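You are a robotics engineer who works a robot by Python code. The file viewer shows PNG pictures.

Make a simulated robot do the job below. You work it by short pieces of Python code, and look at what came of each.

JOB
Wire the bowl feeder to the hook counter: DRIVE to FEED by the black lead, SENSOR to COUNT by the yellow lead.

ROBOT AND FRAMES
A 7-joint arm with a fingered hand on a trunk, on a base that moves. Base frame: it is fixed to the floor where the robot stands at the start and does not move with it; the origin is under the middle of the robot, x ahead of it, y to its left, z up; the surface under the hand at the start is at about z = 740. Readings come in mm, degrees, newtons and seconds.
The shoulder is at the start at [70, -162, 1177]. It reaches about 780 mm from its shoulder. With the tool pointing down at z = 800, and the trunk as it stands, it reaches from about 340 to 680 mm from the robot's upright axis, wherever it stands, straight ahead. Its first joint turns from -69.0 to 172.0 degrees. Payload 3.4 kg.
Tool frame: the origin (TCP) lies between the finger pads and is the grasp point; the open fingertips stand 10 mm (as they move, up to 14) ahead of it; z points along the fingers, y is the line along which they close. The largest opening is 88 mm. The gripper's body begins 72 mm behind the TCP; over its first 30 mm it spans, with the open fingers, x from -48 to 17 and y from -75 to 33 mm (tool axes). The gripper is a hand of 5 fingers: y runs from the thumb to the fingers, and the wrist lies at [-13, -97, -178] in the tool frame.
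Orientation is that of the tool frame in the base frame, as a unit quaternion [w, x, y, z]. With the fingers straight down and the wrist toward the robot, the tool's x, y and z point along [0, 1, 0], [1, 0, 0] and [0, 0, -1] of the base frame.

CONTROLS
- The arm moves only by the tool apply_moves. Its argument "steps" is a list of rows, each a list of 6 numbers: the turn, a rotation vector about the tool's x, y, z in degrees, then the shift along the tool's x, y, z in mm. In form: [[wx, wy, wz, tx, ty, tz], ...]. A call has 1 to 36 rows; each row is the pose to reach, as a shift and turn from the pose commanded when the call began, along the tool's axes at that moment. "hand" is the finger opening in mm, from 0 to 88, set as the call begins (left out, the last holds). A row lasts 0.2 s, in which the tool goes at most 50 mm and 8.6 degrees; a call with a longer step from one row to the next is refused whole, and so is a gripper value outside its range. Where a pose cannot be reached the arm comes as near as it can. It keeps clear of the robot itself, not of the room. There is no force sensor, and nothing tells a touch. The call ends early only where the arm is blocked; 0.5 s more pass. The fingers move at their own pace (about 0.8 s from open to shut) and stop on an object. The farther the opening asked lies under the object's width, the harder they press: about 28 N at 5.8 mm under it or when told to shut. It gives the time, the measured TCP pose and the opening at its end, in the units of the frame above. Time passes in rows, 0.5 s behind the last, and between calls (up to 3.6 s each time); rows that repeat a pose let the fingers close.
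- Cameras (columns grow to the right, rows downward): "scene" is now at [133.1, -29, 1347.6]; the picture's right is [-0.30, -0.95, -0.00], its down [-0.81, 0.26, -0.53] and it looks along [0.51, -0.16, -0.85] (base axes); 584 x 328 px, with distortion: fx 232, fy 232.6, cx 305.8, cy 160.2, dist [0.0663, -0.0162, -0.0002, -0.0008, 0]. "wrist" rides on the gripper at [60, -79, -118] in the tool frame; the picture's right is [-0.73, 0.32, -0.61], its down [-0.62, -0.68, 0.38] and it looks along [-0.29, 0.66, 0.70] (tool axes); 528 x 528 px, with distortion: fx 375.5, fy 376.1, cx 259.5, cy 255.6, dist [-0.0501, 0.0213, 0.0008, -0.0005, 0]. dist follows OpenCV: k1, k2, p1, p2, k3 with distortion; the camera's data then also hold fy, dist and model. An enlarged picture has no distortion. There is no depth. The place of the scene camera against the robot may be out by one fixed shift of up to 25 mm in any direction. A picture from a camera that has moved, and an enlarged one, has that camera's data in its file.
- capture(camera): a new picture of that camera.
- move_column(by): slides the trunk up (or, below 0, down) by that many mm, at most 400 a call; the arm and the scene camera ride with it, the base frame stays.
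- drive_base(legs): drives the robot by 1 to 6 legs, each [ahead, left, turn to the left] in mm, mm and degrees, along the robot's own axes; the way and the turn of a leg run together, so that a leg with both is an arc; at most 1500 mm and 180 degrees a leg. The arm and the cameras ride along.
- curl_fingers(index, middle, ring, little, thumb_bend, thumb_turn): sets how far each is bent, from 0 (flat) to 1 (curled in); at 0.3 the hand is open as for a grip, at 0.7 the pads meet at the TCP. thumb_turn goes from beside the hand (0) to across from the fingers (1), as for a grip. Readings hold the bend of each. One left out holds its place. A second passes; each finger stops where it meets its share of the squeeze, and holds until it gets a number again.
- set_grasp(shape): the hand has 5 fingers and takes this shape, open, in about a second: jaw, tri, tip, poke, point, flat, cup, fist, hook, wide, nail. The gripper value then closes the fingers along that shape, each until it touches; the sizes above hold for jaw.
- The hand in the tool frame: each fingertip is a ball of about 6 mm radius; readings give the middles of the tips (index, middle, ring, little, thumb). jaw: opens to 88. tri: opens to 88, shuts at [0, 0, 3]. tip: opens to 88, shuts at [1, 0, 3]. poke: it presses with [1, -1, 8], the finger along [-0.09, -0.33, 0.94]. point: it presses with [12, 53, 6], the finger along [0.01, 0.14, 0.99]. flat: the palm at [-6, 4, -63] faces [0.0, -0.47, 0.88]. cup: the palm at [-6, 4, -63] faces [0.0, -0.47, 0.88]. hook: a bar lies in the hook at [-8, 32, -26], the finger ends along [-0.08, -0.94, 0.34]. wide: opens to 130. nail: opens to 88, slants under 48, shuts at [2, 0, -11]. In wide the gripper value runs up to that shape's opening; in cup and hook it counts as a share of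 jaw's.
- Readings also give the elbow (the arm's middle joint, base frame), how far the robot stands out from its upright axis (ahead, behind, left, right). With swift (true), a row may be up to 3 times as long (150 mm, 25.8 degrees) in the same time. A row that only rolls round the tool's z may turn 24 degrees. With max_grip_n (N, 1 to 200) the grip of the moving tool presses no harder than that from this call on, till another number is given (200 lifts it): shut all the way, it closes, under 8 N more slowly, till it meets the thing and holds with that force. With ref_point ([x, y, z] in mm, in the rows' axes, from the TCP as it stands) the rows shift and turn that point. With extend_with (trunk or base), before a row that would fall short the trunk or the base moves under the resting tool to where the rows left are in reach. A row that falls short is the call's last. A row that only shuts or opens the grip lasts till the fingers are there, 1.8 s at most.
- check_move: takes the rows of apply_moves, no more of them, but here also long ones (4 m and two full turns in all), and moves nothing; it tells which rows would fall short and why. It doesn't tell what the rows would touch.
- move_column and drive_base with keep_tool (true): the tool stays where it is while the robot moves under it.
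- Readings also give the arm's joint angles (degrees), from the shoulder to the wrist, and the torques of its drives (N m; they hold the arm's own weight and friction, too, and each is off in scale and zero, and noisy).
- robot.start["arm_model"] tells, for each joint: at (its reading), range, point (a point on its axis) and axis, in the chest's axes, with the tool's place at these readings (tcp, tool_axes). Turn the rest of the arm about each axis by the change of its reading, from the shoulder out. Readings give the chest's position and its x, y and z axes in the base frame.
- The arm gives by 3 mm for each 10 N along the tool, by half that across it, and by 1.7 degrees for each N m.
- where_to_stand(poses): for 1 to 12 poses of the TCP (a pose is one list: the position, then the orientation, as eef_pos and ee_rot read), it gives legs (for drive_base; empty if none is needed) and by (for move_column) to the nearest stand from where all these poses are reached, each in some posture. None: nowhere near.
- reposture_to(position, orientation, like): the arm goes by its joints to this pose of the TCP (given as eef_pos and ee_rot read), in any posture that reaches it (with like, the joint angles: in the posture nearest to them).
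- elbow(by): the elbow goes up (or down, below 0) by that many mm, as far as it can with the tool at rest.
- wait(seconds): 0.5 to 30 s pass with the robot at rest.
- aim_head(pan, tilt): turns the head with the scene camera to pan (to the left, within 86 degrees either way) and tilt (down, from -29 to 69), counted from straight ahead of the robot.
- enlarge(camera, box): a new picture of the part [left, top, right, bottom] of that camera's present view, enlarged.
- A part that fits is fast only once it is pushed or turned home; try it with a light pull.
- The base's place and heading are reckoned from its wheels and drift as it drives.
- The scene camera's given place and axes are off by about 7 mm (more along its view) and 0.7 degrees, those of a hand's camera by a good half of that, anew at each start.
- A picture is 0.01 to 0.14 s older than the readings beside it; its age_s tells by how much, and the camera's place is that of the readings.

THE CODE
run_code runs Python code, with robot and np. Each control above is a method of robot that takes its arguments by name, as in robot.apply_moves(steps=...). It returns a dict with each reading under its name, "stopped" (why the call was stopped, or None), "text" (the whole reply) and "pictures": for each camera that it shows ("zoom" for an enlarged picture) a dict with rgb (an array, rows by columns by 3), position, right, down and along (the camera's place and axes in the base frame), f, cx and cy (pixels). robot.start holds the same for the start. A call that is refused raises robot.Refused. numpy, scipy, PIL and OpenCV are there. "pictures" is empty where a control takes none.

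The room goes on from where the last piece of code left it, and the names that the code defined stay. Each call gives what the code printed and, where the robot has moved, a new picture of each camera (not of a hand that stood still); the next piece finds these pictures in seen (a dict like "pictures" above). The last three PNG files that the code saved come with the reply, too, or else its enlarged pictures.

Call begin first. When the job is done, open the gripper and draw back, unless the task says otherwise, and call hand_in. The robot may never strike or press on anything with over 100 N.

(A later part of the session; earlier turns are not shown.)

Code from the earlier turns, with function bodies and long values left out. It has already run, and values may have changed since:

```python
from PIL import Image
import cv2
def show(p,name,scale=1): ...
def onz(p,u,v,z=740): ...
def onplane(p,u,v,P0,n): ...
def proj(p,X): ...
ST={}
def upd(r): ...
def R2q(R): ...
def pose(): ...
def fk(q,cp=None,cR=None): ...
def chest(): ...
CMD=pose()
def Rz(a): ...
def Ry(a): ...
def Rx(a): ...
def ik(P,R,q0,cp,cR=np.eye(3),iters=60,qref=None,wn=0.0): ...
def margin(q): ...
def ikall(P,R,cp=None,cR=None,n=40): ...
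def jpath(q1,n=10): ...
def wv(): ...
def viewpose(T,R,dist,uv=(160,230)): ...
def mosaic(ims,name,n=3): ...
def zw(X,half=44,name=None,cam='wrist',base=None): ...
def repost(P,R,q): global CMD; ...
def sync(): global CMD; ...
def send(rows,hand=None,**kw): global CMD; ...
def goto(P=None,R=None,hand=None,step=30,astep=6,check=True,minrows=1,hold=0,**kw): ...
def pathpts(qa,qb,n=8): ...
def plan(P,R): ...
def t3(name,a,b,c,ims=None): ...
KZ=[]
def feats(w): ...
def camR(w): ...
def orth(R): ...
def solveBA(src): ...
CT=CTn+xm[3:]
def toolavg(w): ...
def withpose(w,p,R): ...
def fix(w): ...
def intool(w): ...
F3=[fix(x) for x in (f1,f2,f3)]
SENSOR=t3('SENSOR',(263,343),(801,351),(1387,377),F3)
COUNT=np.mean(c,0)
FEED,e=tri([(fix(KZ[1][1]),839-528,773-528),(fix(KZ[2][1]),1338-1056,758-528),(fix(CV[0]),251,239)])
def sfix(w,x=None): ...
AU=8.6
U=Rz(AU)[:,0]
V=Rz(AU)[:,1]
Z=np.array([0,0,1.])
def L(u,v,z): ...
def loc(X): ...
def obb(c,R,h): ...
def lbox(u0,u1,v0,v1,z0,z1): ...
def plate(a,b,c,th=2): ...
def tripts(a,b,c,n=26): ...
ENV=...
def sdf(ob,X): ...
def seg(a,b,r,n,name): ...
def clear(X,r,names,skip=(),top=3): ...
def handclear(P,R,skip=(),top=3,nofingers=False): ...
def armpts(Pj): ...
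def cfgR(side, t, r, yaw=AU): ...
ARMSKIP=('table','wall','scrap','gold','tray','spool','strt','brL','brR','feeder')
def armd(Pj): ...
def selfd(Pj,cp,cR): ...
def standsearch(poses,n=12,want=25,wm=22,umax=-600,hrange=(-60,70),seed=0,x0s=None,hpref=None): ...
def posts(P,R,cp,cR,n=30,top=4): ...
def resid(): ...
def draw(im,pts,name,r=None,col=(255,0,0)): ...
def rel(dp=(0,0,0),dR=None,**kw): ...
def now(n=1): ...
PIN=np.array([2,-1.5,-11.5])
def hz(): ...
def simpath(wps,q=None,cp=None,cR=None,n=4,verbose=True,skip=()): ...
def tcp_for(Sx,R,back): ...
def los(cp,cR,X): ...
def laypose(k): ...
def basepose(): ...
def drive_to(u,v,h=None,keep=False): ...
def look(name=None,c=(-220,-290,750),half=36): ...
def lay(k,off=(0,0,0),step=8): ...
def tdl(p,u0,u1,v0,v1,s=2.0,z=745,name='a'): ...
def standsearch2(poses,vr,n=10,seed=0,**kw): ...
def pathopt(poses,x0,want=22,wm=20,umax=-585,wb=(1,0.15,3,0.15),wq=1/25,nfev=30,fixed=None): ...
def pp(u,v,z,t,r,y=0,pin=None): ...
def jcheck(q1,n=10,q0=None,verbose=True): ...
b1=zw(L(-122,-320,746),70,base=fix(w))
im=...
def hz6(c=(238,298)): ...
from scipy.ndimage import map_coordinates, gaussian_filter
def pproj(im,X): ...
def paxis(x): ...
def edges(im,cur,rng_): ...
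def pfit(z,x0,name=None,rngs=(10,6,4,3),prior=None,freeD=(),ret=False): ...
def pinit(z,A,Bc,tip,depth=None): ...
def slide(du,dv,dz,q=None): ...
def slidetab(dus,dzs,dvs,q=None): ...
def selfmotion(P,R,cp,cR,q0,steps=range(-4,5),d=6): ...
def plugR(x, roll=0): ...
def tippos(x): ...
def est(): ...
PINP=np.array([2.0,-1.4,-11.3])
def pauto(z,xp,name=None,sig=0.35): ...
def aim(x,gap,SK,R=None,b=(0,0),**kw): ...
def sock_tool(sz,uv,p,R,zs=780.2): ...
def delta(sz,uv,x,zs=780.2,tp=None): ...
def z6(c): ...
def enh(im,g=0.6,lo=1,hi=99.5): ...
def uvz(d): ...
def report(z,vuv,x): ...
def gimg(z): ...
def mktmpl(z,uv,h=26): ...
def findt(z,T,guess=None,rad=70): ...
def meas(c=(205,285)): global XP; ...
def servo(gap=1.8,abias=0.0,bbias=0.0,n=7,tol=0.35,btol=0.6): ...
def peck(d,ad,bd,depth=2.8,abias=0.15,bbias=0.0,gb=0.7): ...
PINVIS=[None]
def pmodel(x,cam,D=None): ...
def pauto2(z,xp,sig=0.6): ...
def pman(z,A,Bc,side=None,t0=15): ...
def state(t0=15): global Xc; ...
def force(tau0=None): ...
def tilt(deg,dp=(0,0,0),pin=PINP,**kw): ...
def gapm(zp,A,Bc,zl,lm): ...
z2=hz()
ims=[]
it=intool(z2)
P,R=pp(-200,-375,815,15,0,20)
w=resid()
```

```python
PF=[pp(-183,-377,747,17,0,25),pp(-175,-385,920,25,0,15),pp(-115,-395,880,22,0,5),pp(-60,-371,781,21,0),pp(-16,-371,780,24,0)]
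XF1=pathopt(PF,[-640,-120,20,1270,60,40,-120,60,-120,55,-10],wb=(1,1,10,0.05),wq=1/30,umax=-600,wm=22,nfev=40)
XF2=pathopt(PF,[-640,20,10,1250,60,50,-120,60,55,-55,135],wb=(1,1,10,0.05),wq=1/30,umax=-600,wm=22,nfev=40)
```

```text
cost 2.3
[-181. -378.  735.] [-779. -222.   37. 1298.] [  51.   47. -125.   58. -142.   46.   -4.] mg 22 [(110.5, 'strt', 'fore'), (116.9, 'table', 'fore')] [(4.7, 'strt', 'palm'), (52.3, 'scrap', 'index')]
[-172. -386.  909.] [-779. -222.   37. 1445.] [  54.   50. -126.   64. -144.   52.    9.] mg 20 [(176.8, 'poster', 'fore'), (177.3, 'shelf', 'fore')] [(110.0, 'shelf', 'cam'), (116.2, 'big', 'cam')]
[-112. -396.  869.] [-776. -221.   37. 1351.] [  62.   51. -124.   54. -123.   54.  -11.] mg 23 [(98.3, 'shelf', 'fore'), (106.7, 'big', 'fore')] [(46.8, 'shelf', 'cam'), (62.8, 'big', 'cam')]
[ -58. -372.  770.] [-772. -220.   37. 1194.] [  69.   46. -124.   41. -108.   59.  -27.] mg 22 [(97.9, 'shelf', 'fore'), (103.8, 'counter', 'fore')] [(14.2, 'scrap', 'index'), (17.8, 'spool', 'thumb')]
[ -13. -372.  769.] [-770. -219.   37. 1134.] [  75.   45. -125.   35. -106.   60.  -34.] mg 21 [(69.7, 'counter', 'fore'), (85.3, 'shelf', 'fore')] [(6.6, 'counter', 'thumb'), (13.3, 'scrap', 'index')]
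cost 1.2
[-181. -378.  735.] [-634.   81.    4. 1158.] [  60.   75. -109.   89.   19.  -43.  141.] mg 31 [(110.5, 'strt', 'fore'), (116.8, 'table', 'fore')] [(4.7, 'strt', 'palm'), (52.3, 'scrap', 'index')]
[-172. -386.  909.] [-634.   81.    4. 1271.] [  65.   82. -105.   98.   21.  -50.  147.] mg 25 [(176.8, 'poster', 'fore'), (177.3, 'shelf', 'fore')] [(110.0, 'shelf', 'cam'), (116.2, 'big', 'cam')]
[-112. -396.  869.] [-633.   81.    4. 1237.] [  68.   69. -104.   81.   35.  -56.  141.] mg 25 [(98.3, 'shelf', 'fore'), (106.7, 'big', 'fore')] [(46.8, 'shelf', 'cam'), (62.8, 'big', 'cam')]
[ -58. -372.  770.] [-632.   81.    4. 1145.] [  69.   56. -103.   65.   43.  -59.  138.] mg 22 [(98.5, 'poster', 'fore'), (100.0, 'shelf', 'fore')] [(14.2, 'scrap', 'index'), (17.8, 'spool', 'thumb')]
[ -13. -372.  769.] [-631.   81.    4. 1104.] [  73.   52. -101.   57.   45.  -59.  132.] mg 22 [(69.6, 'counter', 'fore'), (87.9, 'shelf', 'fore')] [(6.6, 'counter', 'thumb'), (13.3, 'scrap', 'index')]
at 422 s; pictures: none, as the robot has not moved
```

```python
upd(robot.move_column(by=40)); sync()
drive_to(-778,-221,37,keep=True)
P,R=pp(-205,-385,815,15,0,20); q,e=ik(P,R,[55,48,-125,60,-140,48,0],*chest()); print(q,e,jcheck(q,verbose=False))
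repost(P,R,q); w=resid(); print(ST['joint angles'])
b1=zw(L(-180,-365,746),90,base=fix(w)); im=tdl(fix(w),-260,-100,-440,-280,s=3.3,name=None); mosaic([b1['rgb'],im[:528,:528]],'a',2)
```

```text
base [-775.4 -214.6   39.8] tcp [-135.6 -374.8  838.3] [46.9, 34.4, -112.4, 14.2, -96.8, 55.0, -45.6]
[  48.9   50.1 -127.    61.2 -138.6   47.     0.8] 8.390530489564805e-06 (27.9, 'strt', 'ring')
meas-cmd [-0.15, 0.84, 1.09] [0.12, -0.05, 0.12] w 23.8
[47.6, 51.0, -123.4, 62.0, -140.3, 48.5, -0.4]
at 432 s; pictures: scene, wrist, a.png
```

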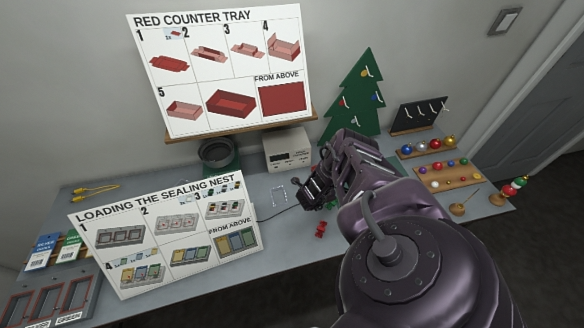

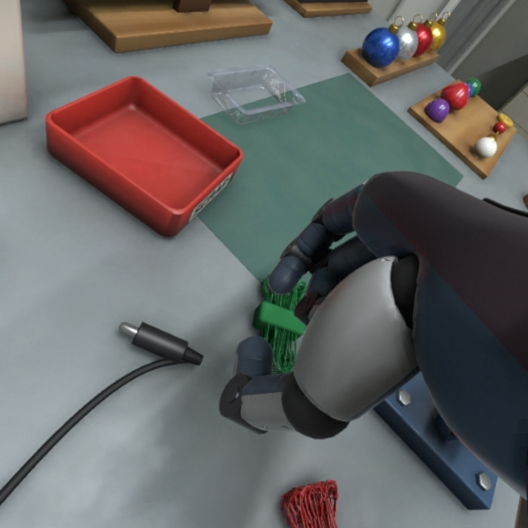

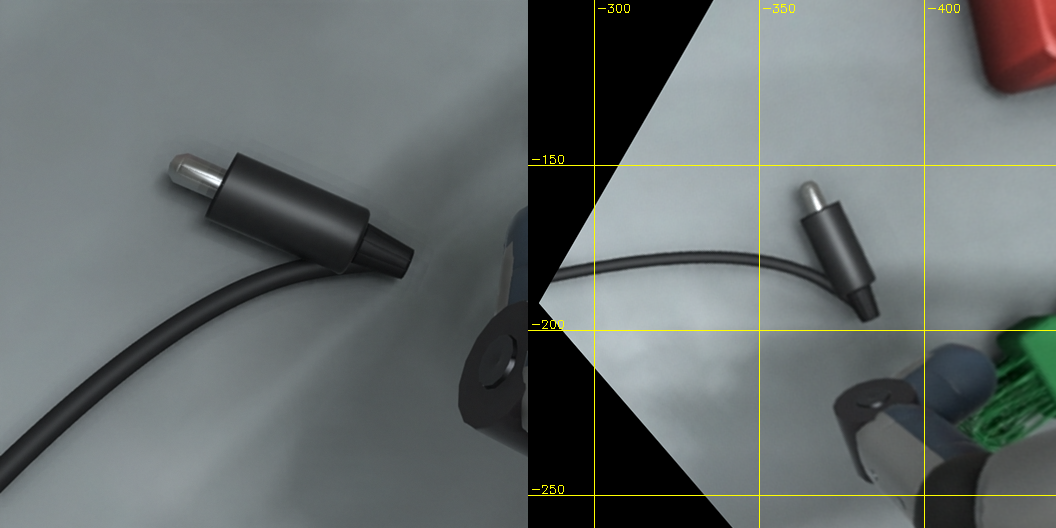

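```python
ENV['strt']=lbox(-372,-250,-700,-436,740,760); ENV['knob']=lbox(-350,-310,-490,-450,740,797); ENV['green']=lbox(-232,-185,-468,-402,740,755)
ARMSKIP=ARMSKIP+('knob','green')
PG=[pp(-168,-375,747,0,0,-12),pp(-178,-392,747,17,0,-24),pp(-175,-385,920,25,0,-10),pp(-115,-395,880,22,0,0),pp(-60,-371,781,21,0),pp(-16,-371,780,24,0)]
XF1=pathopt(PG,[-700,-120,40,1270,55,50,-120,55,-110,55,-30],wb=(1,1,10,0.05),wq=1/30,umax=-600,wm=20,nfev=40)
```

```text
cost 2.2
[-170. -376.  736.] [-704. -181.   40. 1253.] [  59.   56. -126.   64.  -97.   61.  -17.] mg 20 [(102.4, 'poster', 'fore'), (106.8, 'tray', 'fore')] [(2.9, 'green', 'index'), (52.5, 'scrap', 'index')]
[-177. -394.  735.] [-705. -181.   40. 1271.] [  53.   55. -124.   65. -108.   61.   12.] mg 20 [(96.8, 'poster', 'fore'), (97.8, 'tray', 'fore')] [(-9.3, 'green', 'index'), (46.6, 'strt', 'ring')]
[-172. -387.  909.] [-706. -181.   40. 1445.] [  52.   55. -127.   74. -130.   61.   26.] mg 20 [(127.0, 'poster', 'fore'), (137.6, 'shelf', 'fore')] [(73.3, 'shelf', 'cam'), (80.3, 'big', 'cam')]
[-113. -396.  869.] [-705. -181.   40. 1380.] [  57.   59. -127.   69. -130.   55.    8.] mg 20 [(90.4, 'shelf', 'fore'), (99.0, 'big', 'fore')] [(41.6, 'shelf', 'cam'), (58.2, 'big', 'cam')]
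[ -58. -372.  770.] [-704. -181.   40. 1247.] [  62.   57. -124.   60. -121.   56.   -7.] mg 23 [(83.8, 'shelf', 'fore'), (96.4, 'big', 'fore')] [(14.2, 'scrap', 'index'), (17.8, 'spool', 'thumb')]
[ -13. -372.  769.] [-704. -181.   40. 1207.] [  66.   57. -123.   55. -120.   57.  -13.] mg 24 [(67.2, 'shelf', 'fore'), (69.6, 'counter', 'fore')] [(6.6, 'counter', 'thumb'), (13.3, 'scrap', 'index')]
at 432 s; pictures: none, as the robot has not moved
```

```python
drive_to(-704,-181,40,keep=True)
upd(robot.move_column(by=1262-ST['chest position'][2],keep_tool=True)); sync()
R=cfgR(1,0,0,AU-12)
P,_=pp(-166,-374,790,0,0,-12); q,e=ik(P,R,[59,56,-126,64,-97,61,-17],*chest()); print(q,e,jcheck(q,verbose=False)); repost(P,R,q)
send([[0]*6]*4,hand=30); w=resid(); print(ST['fingertips'],ST['joint angles'])
b1=zw(L(-175,-370,746),90,base=fix(w)); im=tdl(fix(w),-260,-100,-440,-280,s=3.3,name=None); mosaic([b1['rgb'],im[:528,:528]],'a',2)
```

```text
base [-704.9 -181.2   39.8] tcp [-203.7 -386.4  803.9] [42.8, 57.8, -123.7, 78.2, -153.7, 55.4, 14.4]
[  65.6   61.2 -127.1   71.8  -99.9   65.6  -15.4] 0.00019935454678958727 (28.6, 'green', 'index')
meas-cmd [0.61, -0.41, -0.06] [0.03, -0.07, 0.06] w 28.9
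[[2.2, 20.8, -10.4], [-5.9, -2.5, -39.3], [-21.4, -6.4, -47.0], [-30.2, -6.9, -51.9], [2.1, -20.5, -10.7]] [64.4, 62.0, -124.6, 72.8, -101.7, 66.9, -14.7]
at 439 s; pictures: scene, wrist, a.png
```

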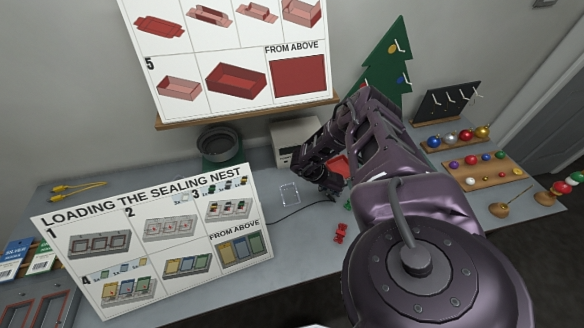

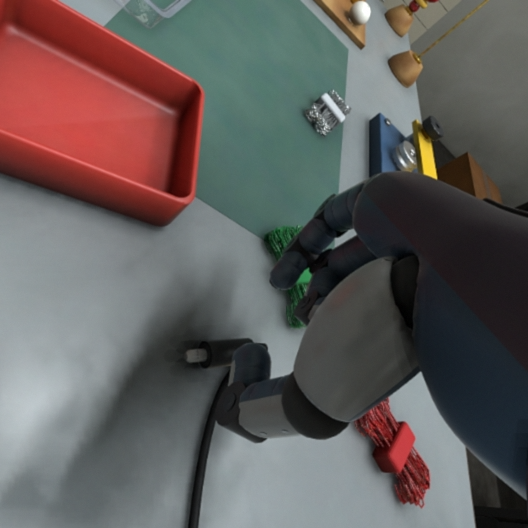

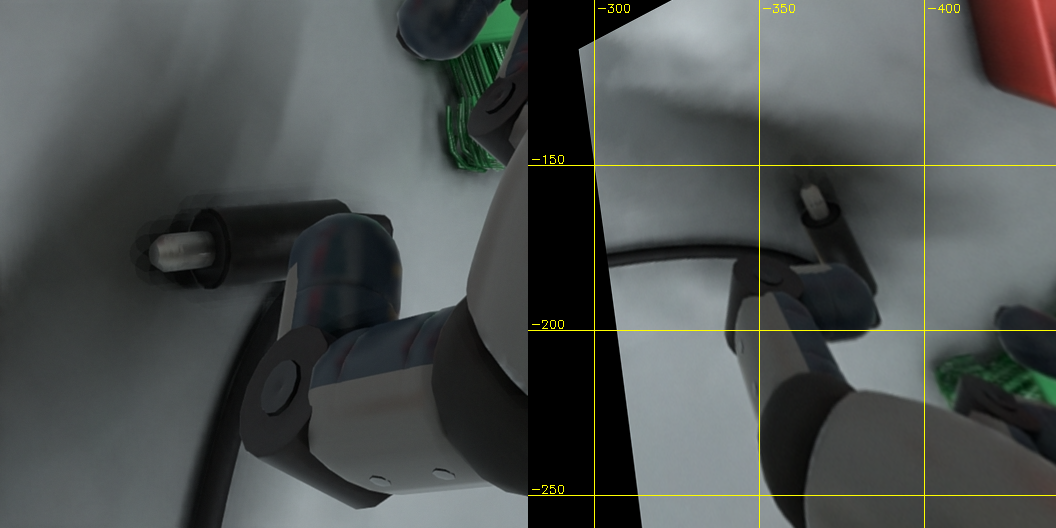

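```python
TH=np.array([2.1,-20.5,-10.7])
goto(L(-164,-351,762)-R@TH,R,step=10); goto(L(-164,-351,749.5)-R@TH,R,step=4); resid(); z0=hz()
goto(L(-162,-367,749.5)-R@TH,R,step=3); resid(); z1=hz()
goto(L(-160,-383,749.5)-R@TH,R,step=3); resid(); z2=hz()
rel(5*V,step=3); rel(35*Z-12*U,step=8); w=resid()
im=tdl(fix(w),-260,-100,-440,-280,s=3.3,name=None); mosaic([enh(z0),enh(z1),enh(z2),im[:528,:528]],'a',2)
```

```text
meas-cmd [-0.32, 0.47, 0.47] [0.02, -0.03, 0.1] w 28.9
meas-cmd [0.31, 0.59, 0.87] [0.01, -0.03, 0.09] w 28.9
meas-cmd [1.03, -0.47, -0.73] [0.01, -0.04, 0.06] w 28.9
meas-cmd [-0.33, -0.1, 0.24] [0.05, -0.15, 0.09] w 28.9
at 447 s; pictures: scene, wrist, a.png
```

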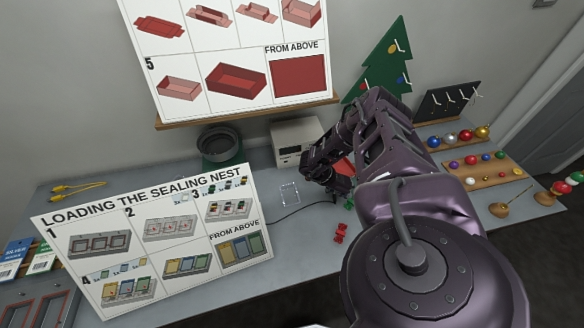

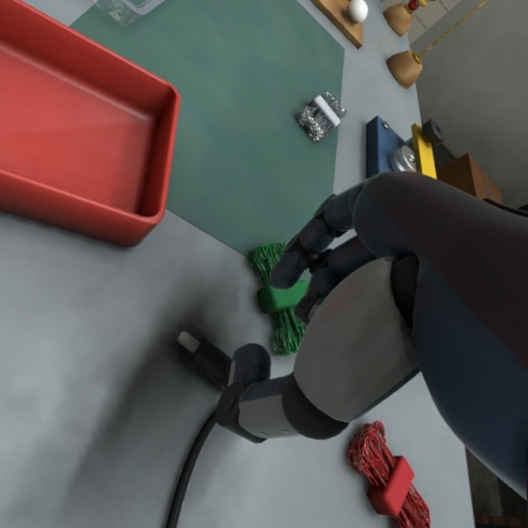

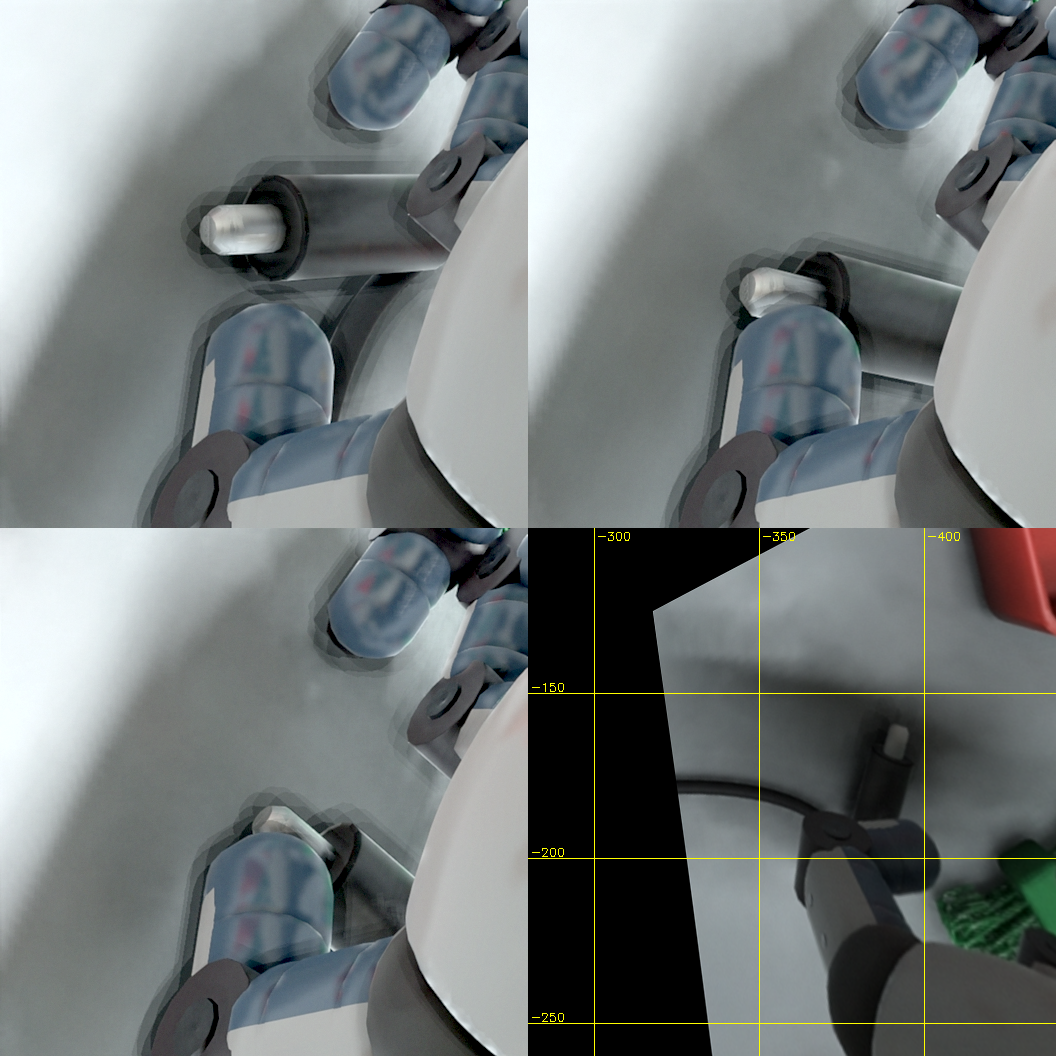

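```python
P,R=pp(-183,-380,775,8,0,-12); goto(P,R,hand=24); w=resid(); b=zw(L(-180,-388,746),70,base=fix(w),name=None)
P,R=pp(-190,-398,790,8,0,-12); goto(P,R); w2=resid(); b2=zw(L(-180,-380,746),70,base=fix(w2),name=None)
mosaic([enh(b),enh(b2)],'a',2)
```

```text
meas-cmd [1.37, -0.02, 0.96] [-0.25, -0.06, 0.11] w 23.7
lag [0.2 2.6 2.8] 0.3 None
meas-cmd [0.44, 1.93, 1.94] [-0.31, -0.06, 0.1] w 23.9
at 448 s; pictures: scene, wrist, a.png
```

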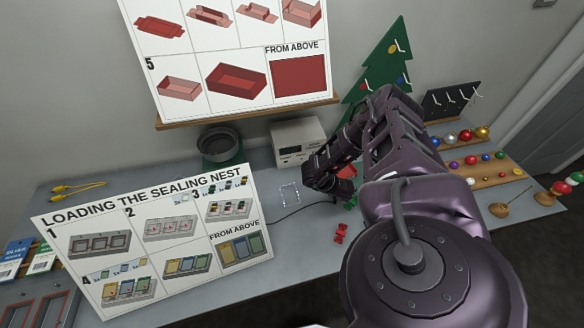

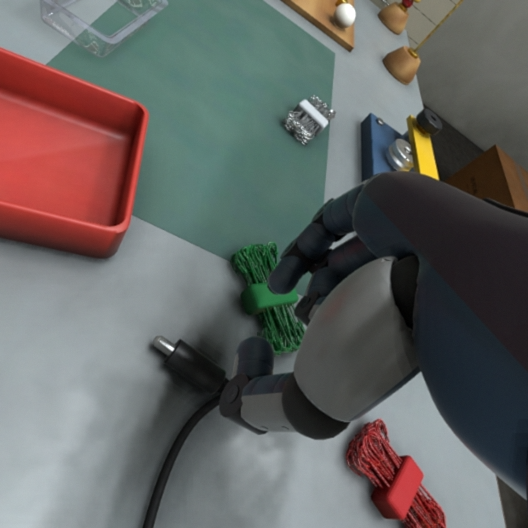

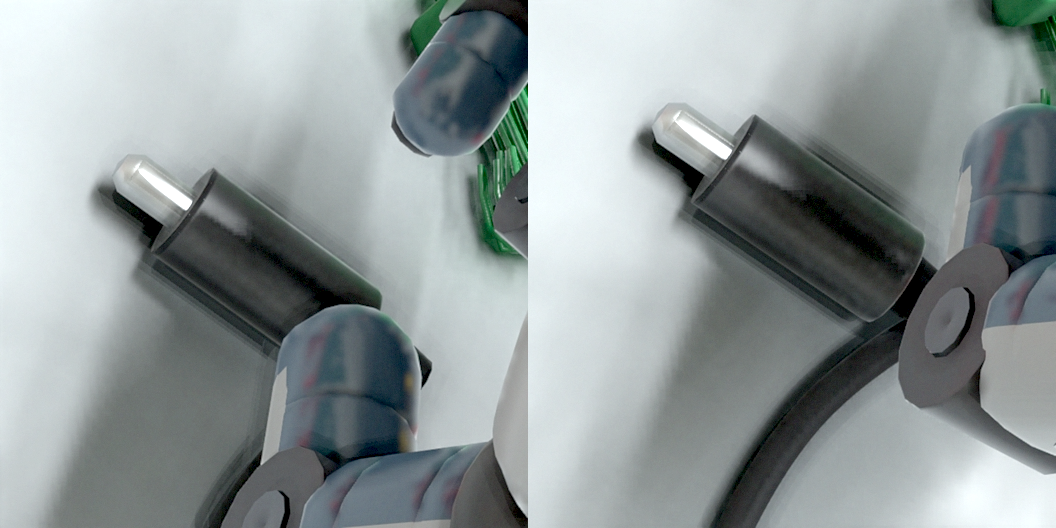

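```python
S1=(onz(fix(b),183,211,746.2)+onz(fix(b2),723-528,158,746.2))/2; T1=onz(fix(b2),657-528,116,746.2); Rr=onz(fix(b2),897-528,280,746.2)
yawp=np.degrees(np.arctan2(*(T1-Rr)[1::-1])); a=Rz(yawp)[:,0]; print(loc(S1),yawp-AU,[loc(onz(fix(b2),u-528,v,742.3)) for u,v in [(880,340),(800,415),(740,520)]])
off=np.array([0.7,0.6,0.9]); RG=cfgR(1,6,0,yawp)
goto(S1-8*a+[0,0,16]-RG@PIN-off,RG,step=10)
goto(S1-8*a+[0,0,1.0]-RG@PIN-off,RG,step=4); resid(); z0=hz()
goto(S1-14*a+[0,0,1.0]-RG@PIN-off,RG,step=2); resid(); z1=hz()
goto(S1-19*a+[0,0,1.0]-RG@PIN-off,RG,step=2); resid(); z2=hz()
mosaic([enh(z0),enh(z1),enh(z2)],'a',3)
```

```text
[-168.2 -389.3  746.2] -15.027478806248546 [array([-194.1, -375.4,  742.3]), array([-186.5, -364.7,  742.3]), array([-182.6, -352.8,  742.3])]
meas-cmd [-0.05, 1.14, 0.26] [-0.05, -0.12, -0.19] w 24.3
meas-cmd [0.06, 0.89, 0.07] [0.02, -0.2, -0.18] w 24.0
meas-cmd [-0.48, -0.7, -0.46] [0.0, -0.09, -0.15] w 24.2
at 453 s; pictures: scene, wrist, a.png
```

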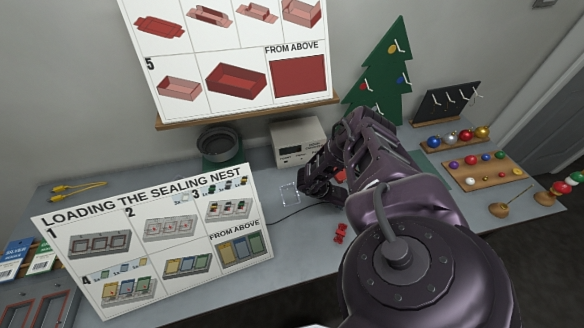

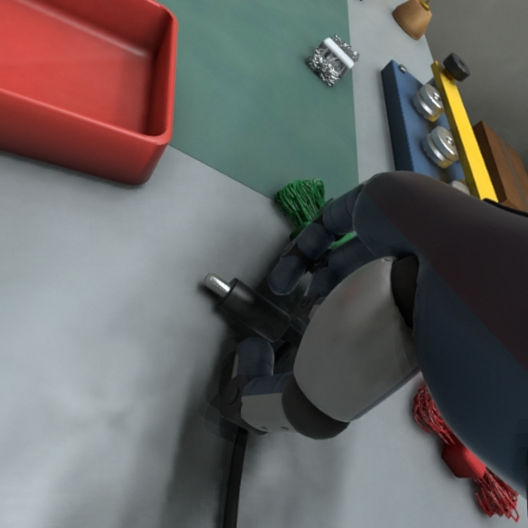

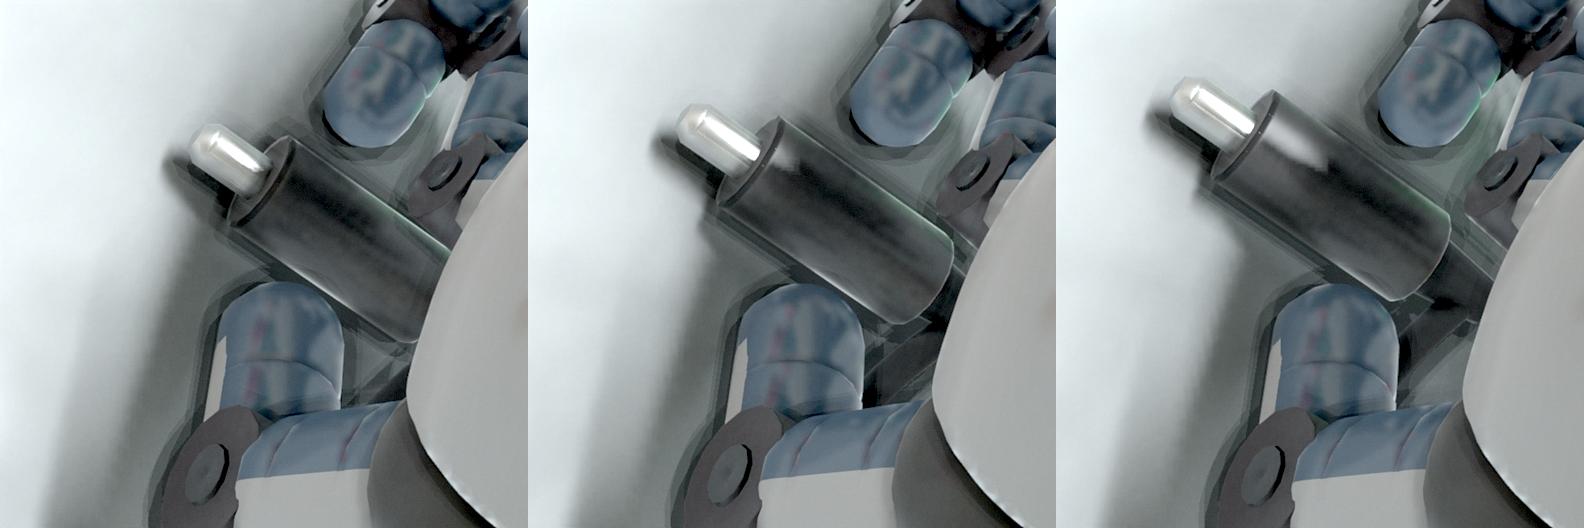

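```python
RG=cfgR(1,16,0,yawp); off=np.array([-0.2,0,-0.2])
goto(S1-18.3*a+[0,0,0.8]-RG@PIN-off,RG,step=2,astep=2); resid()
goto(S1-18.3*a+[0,0,-1.0]-RG@PIN-off,RG,step=1); resid(); z0=hz(); ref0=hz6()
send([[0]*6]*6,hand=0,max_grip_n=5); resid(); z1=hz()
send([[0]*6]*4,hand=0,max_grip_n=14)
rel([0,0,14],step=4); z2=hz(); print(ST['fingertips'])
PINVIS[0]=None
x0_,i0=pfit(ref0,np.r_[PINP+18*paxis([0,0,0,16,0]),16,0],rngs=(20,10,5,3))
XP,i1=pauto(hz6(),np.r_[PINP+18*paxis([0,0,0,18,0]),18,0],sig=0.7)
mosaic([enh(z0),enh(z1),enh(z2),i0,i1],'a',3)
```

```text
meas-cmd [-0.02, -0.39, 0.09] [0.1, 0.12, -0.02] w 24.0
meas-cmd [-0.18, -0.56, 1.53] [0.1, 0.08, -0.11] w 24.2
meas-cmd [-0.31, -1.14, 0.81] [0.08, 0.12, -0.09] w 8.1
lag [-2.1 -0.   3.8] 0.1 None
[[3.4, 8.1, -9.8], [-7.8, -2.8, -49.3], [-21.0, -3.9, -54.4], [-31.2, -4.7, -59.3], [3.3, -13.2, -11.2]]
S [18.27, -0.64, -5.39] t,yaw [23.1  4.9] tip [26.57, 0.13, -1.85] pinch [  1.8  -2.2 -12.4] rms 0.65 {}
0.114 S [19.09, -1.71, -5.11] t,yaw [19.6  1. ] tip [27.62, -1.56, -2.08] pinch [  2.1  -2.  -11.1] rms 0.66 {}
at 459 s; pictures: scene, wrist, a.png
```

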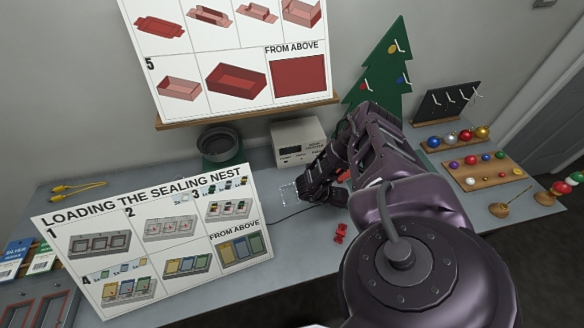

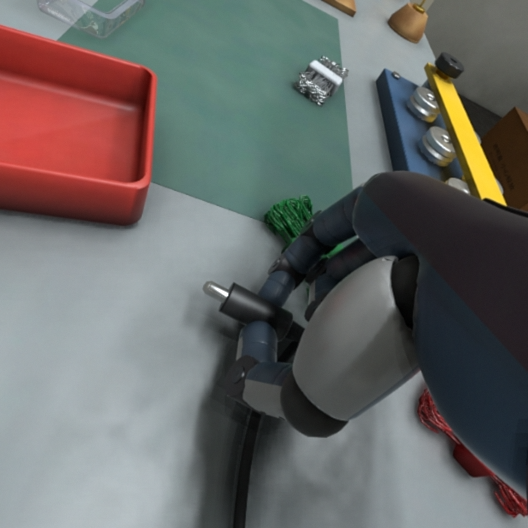

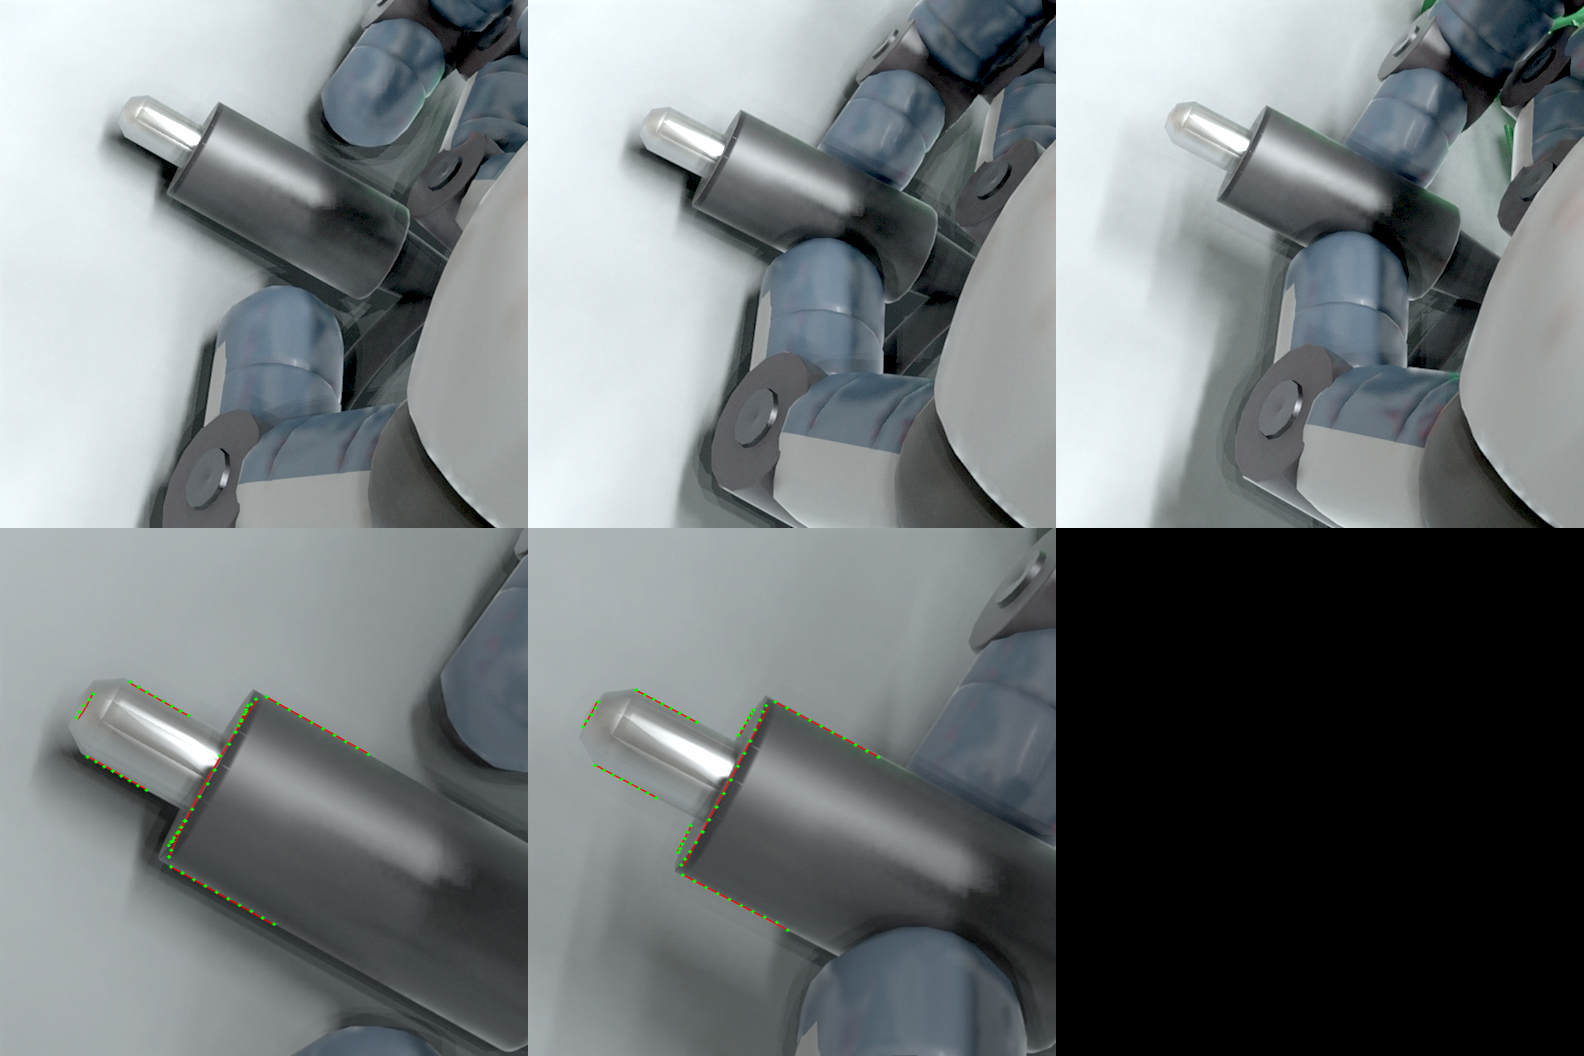

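```python
upd(robot.move_column(by=60)); sync()
P,R=pp(-180,-378,835,20,0,-8); goto(P,R,step=6,astep=2)
upd(robot.move_column(by=70)); sync(); print(loc(CMD[0]),ST['joint angles'])
upd(robot.aim_head(pan=-35,tilt=52))
s0=look('a',c=(-130,-210,790),half=42); show(hz(),'b')
```

```text
[-178.4 -379.4  892.6] [59.1, 62.5, -126.2, 86.2, -129.9, 67.4, 19.8]
at 465 s; pictures: scene, wrist, a.png, b.png
```

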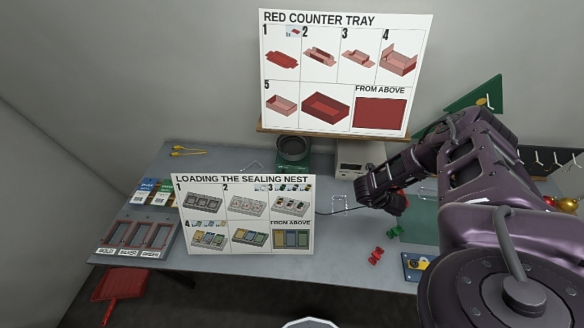

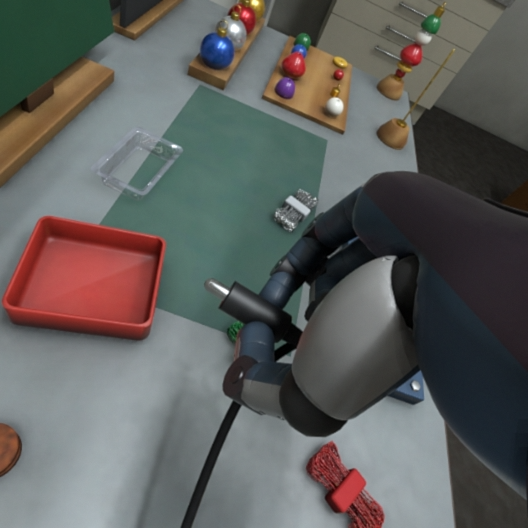

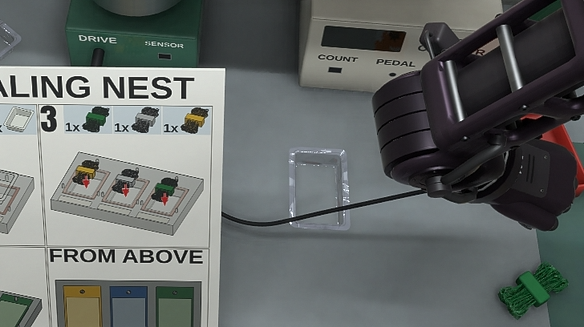

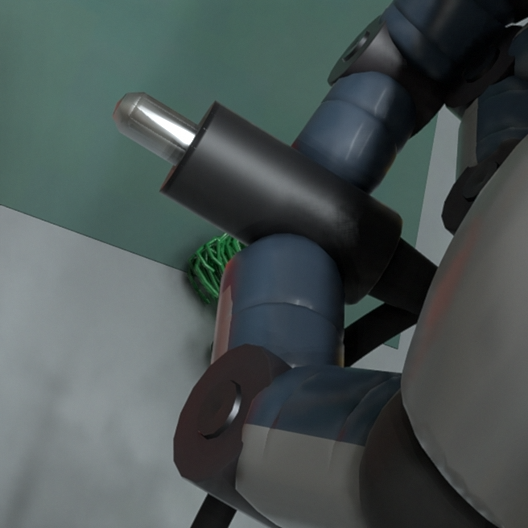

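```python
wp=[pp(-170,-410,915,22,0,-4),pp(-125,-425,910,22,0,0),pp(-95,-428,885,22,0,0)]
simpath(wp)
goto(*wp[0],step=5,astep=2); s0=look(c=(-130,-210,790),half=42)
goto(*wp[1],step=5,astep=2); s1=look(c=(-130,-210,790),half=42)
mosaic([s0,s1],'a',2); print(ST['joint angles'],slide(0,0,0)); show(hz(),'b')
```

```text
[433.7 -28.2 903.6] e 0.0 mg 14 [  59.4   67.6 -128.1   87.1 -136.5   63.5   18.4] (70.9, 'shelf', 'cam') self 161
[480.6 -36.1 898.6] e 0.0 mg 19 [  58.8   65.7 -128.2   75.5 -134.5   55.1    9.3] (33.6, 'shelf', 'cam') self 159
[510.7 -34.6 873.6] e 0.0 mg 19 [  53.5   58.2 -127.2   58.6 -126.1   47.3    2.1] (24.9, 'shelf', 'cam') self 152
[55.7, 66.8, -123.2, 76.2, -136.2, 56.5, 8.5] [(36.2, 'shelf', 'cam'), (47.5, 'big', 'cam'), (100.2, 'shelf', 'fore')]
at 469 s; pictures: scene, wrist, a.png, b.png
```

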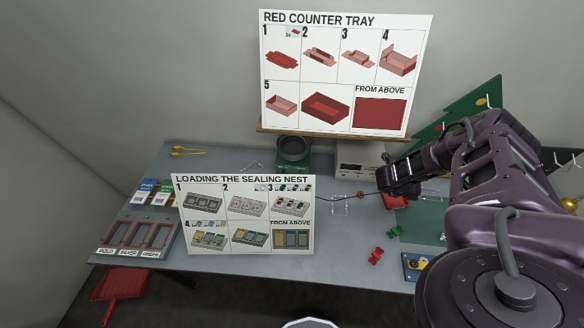

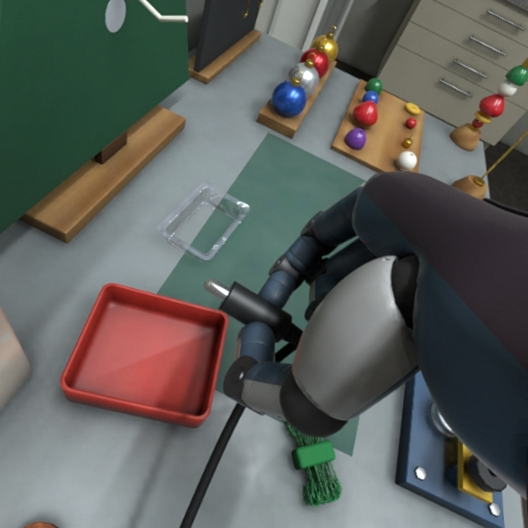

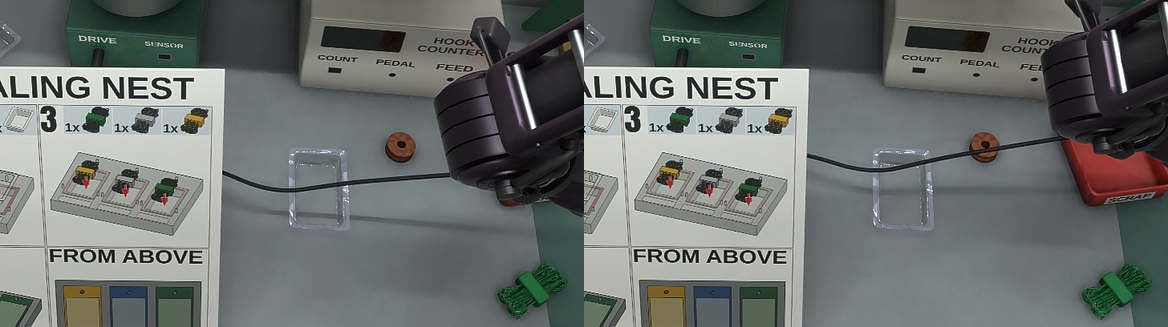

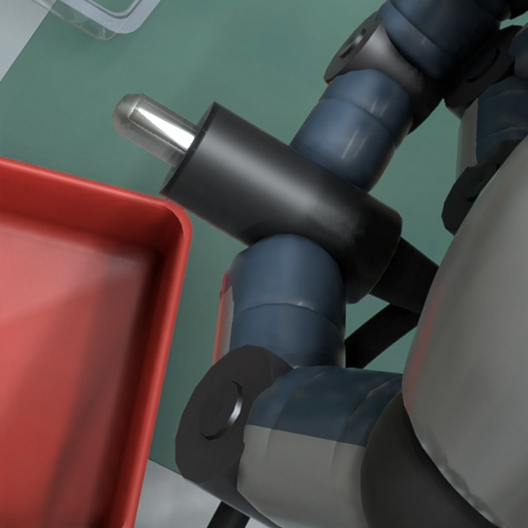

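```python
goto(*pp(-105,-428,895,21,0,0),step=5,astep=2)
upd(robot.move_column(by=-45)); sync()
goto(*pp(-58,-428,850,20,0,0),step=5,astep=2); print(slide(0,0,0))
upd(robot.move_column(by=-35)); sync(); s0=look(c=(-130,-210,790),half=42)
upd(robot.move_column(by=-50,keep_tool=True)); sync()
goto(*pp(-56,-385,800,20,0,0),step=5,astep=2); s1=look(c=(-130,-210,790),half=42)
mosaic([s0,s1],'a',2); print(ST['joint angles'],slide(0,0,0))
```

```text
[(43.7, 'shelf', 'wrist'), (43.8, 'shelf', 'fore'), (48.6, 'counter', 'thumb')]
[61.3, 59.0, -121.2, 60.1, -122.0, 56.8, -10.4] [(26.6, 'scrap', 'index'), (39.8, 'spool', 'thumb'), (46.7, 'counter', 'thumb')]
at 479 s; pictures: scene, wrist, a.png
```

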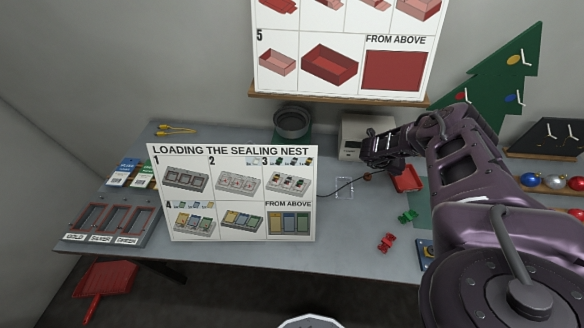

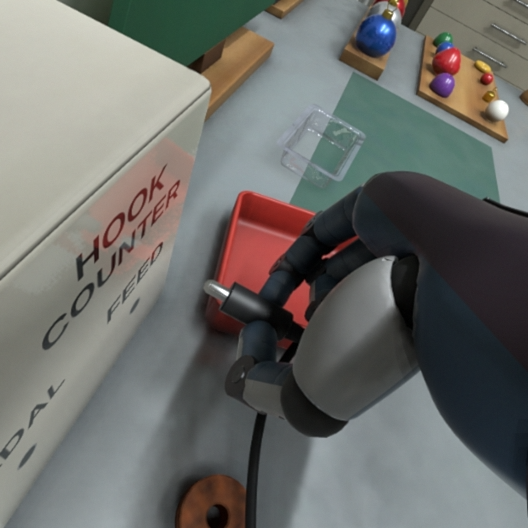

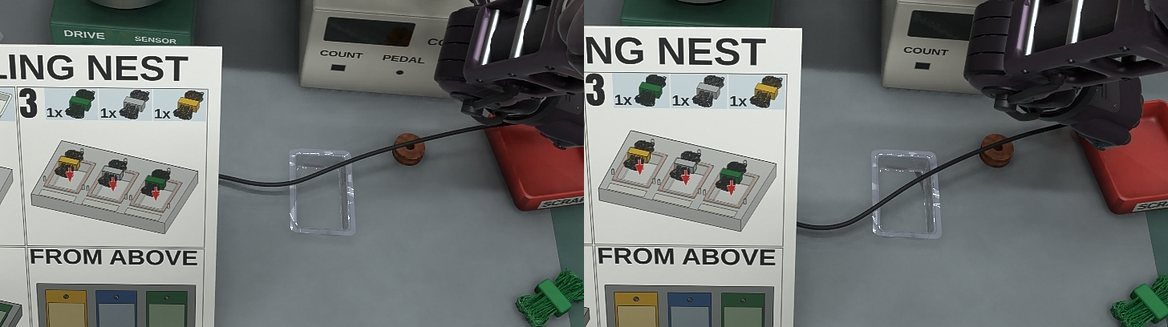

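```python
def edges(im,cur,rng_):
    g=gaussian_filter(np.log(im['rgb'].astype(float)+12),(0.9,0.9,0)); out=[]
    back=None
    for nm,X,_ in cur:
        if nm=='body': uv=pproj(im,X); back=uv[-1]-uv[0]; back/=np.linalg.norm(back); break
    for nm,X,_ in cur:
        uv=pproj(im,X); t=np.gradient(uv,axis=0); t/=np.linalg.norm(t,axis=1)[:,None]; n=np.c_[-t[:,1],t[:,0]]
        s=np.arange(-rng_,rng_+0.01,0.25)
        q=uv[:,None,None,:]+t[:,None,None,:]*np.array([-2,0,2])[None,:,None,None]+n[:,None,None,:]*s[None,None,:,None]
        pr=np.array([map_coordinates(g[...,c],[q[...,1],q[...,0]],order=1,mode='nearest').sum(1) for c in range(3)])
        G=np.gradient(pr,axis=2)
        if nm=='near': gr=np.maximum(G.sum(0)*np.sign(n@back)[:,None],0)/np.sqrt(3)
        else: gr=np.linalg.norm(G,axis=0)
        gr=gr*np.exp(-0.5*(s/(rng_*0.9))**2); i=gr.argmax(1)
        out.append([(uv[k]+s[i[k]]*n[k],n[k],gr[k,i[k]]) for k in range(len(uv))])
    return out
def pauto(z,xp,name=None,sig=(1.0,0.45,0.4),verbose=True):
    import io,contextlib
    best=None; pr=lambda x: (x[:3]-18*paxis(x)-PINP)/np.array(sig)
    for dx in (0,0.7,-0.7):
      for dt,dy in [(0,0),(-4,0),(4,0),(0,-4),(0,4)]:
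        x0=xp.copy(); pin=xp[:3]-18*paxis(xp); x0[3]+=dt; x0[4]+=dy; x0[:3]=np.r_[pin[0]+dx,PINP[1:]]+18*paxis(x0)
        f=io.StringIO()
        with contextlib.redirect_stdout(f): x,img=pfit(z,x0,rngs=(12,6,3,3),prior=pr)
        E=edges(intool(z),pmodel(x,CT),1.5); sc=np.mean([min(e[2],0.15) for c in E for e in c])
        if best is None or sc>best[0]: best=(sc,x,img,f.getvalue())
    if verbose: print(round(best[0],3),best[3].strip())
    return best[1],best[2]
x0_,i0=pauto(ref0,np.r_[PINP+18*paxis([0,0,0,16,0]),16,0],sig=(2,2,0.5))
XP,i1=pauto(hz6(),np.r_[PINP+18*paxis([0,0,0,17,0]),17,0])
# face textures
def mktex(im,C,v0,v1,w0,w1,s=10):
    vs=np.arange(v1,v0,-1/s); ws=np.arange(w1,w0,-1/s); WW,VV=np.meshgrid(ws,vs,indexing='ij')
    X=C+VV.ravel()[:,None]*V+WW.ravel()[:,None]*Z; uv=proj(im,X).reshape(WW.shape+(2,)).astype(np.float32)
    return dict(img=cv2.remap(im['rgb'],uv[...,0],uv[...,1],cv2.INTER_CUBIC),v1=v1,w1=w1,s=s)
kf=fix(KZ[2][1]); Cc=onplane(kf,1338-1056,758-528,FEED,U); TF=mktex(kf,Cc,-22,22,-8,24)
kc=fix(KZ[0][0]); Cc2=np.mean([onplane(kc,*uv,COUNT,U) for uv in [(306,209),(377,281),(333,332),(262,262)]],0); TC=mktex(kc,Cc2,-22,22,-8,24)
ks=F3[2]; Cc3=onplane(ks,1387-1056,377,SENSOR,U); TS=mktex(ks,Cc3,-22,22,-8,24)
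mosaic([i0,i1],'a',2); mosaic([TF['img'],TC['img'],TS['img']],'b',3)
```

```text
0.123 S [18.57, -0.98, -5.85] t,yaw [16.5  0.5] tip [27.25, -0.9, -3.28] pinch [  1.3  -1.2 -11. ] rms 0.38 {}
0.129 S [19.31, -2.16, -6.58] t,yaw [15.6 -0.4] tip [28.04, -2.22, -4.14] pinch [  2.   -2.  -11.4] rms 0.58 {}
at 479 s; pictures: a.png, b.png
```

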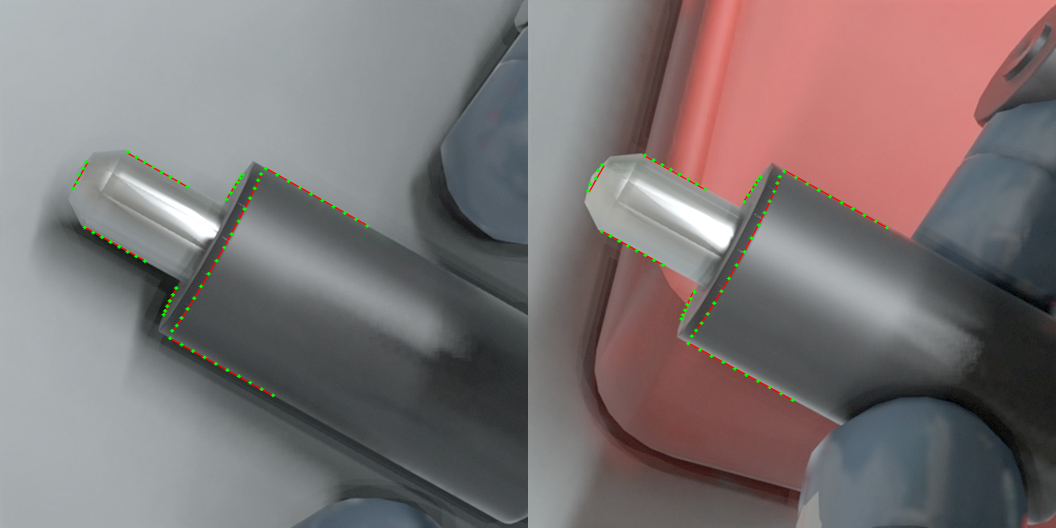

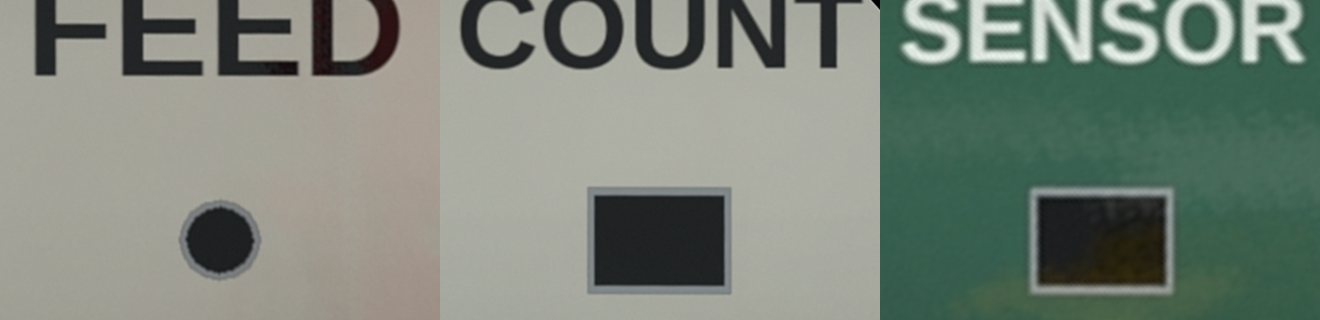

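```python
import inspect
w=wv(); Image.fromarray(w['rgb']).resize((1056,1056),Image.BICUBIC).save('w.png')
print(loc(pose()[0]+pose()[1]@PINP), proj(w,FEED), proj(w,pose()[0]+pose()[1]@tippos(XP)))
z=hz6(); x,img=pauto(z,XP); Image.fromarray(img).save('p.png') if isinstance(img,np.ndarray) else img.save('p.png')
sz=zw(FEED,44,base=w,name='s')
print(pproj(sz,FEED))
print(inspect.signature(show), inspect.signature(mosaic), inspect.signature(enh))
```

```text
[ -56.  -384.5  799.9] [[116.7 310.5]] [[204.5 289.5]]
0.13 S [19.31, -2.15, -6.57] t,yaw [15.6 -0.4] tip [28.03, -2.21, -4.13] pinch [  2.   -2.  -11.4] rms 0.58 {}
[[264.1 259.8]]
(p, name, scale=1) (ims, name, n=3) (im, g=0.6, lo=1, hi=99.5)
at 479 s; pictures: w.png, p.png, s.png
```

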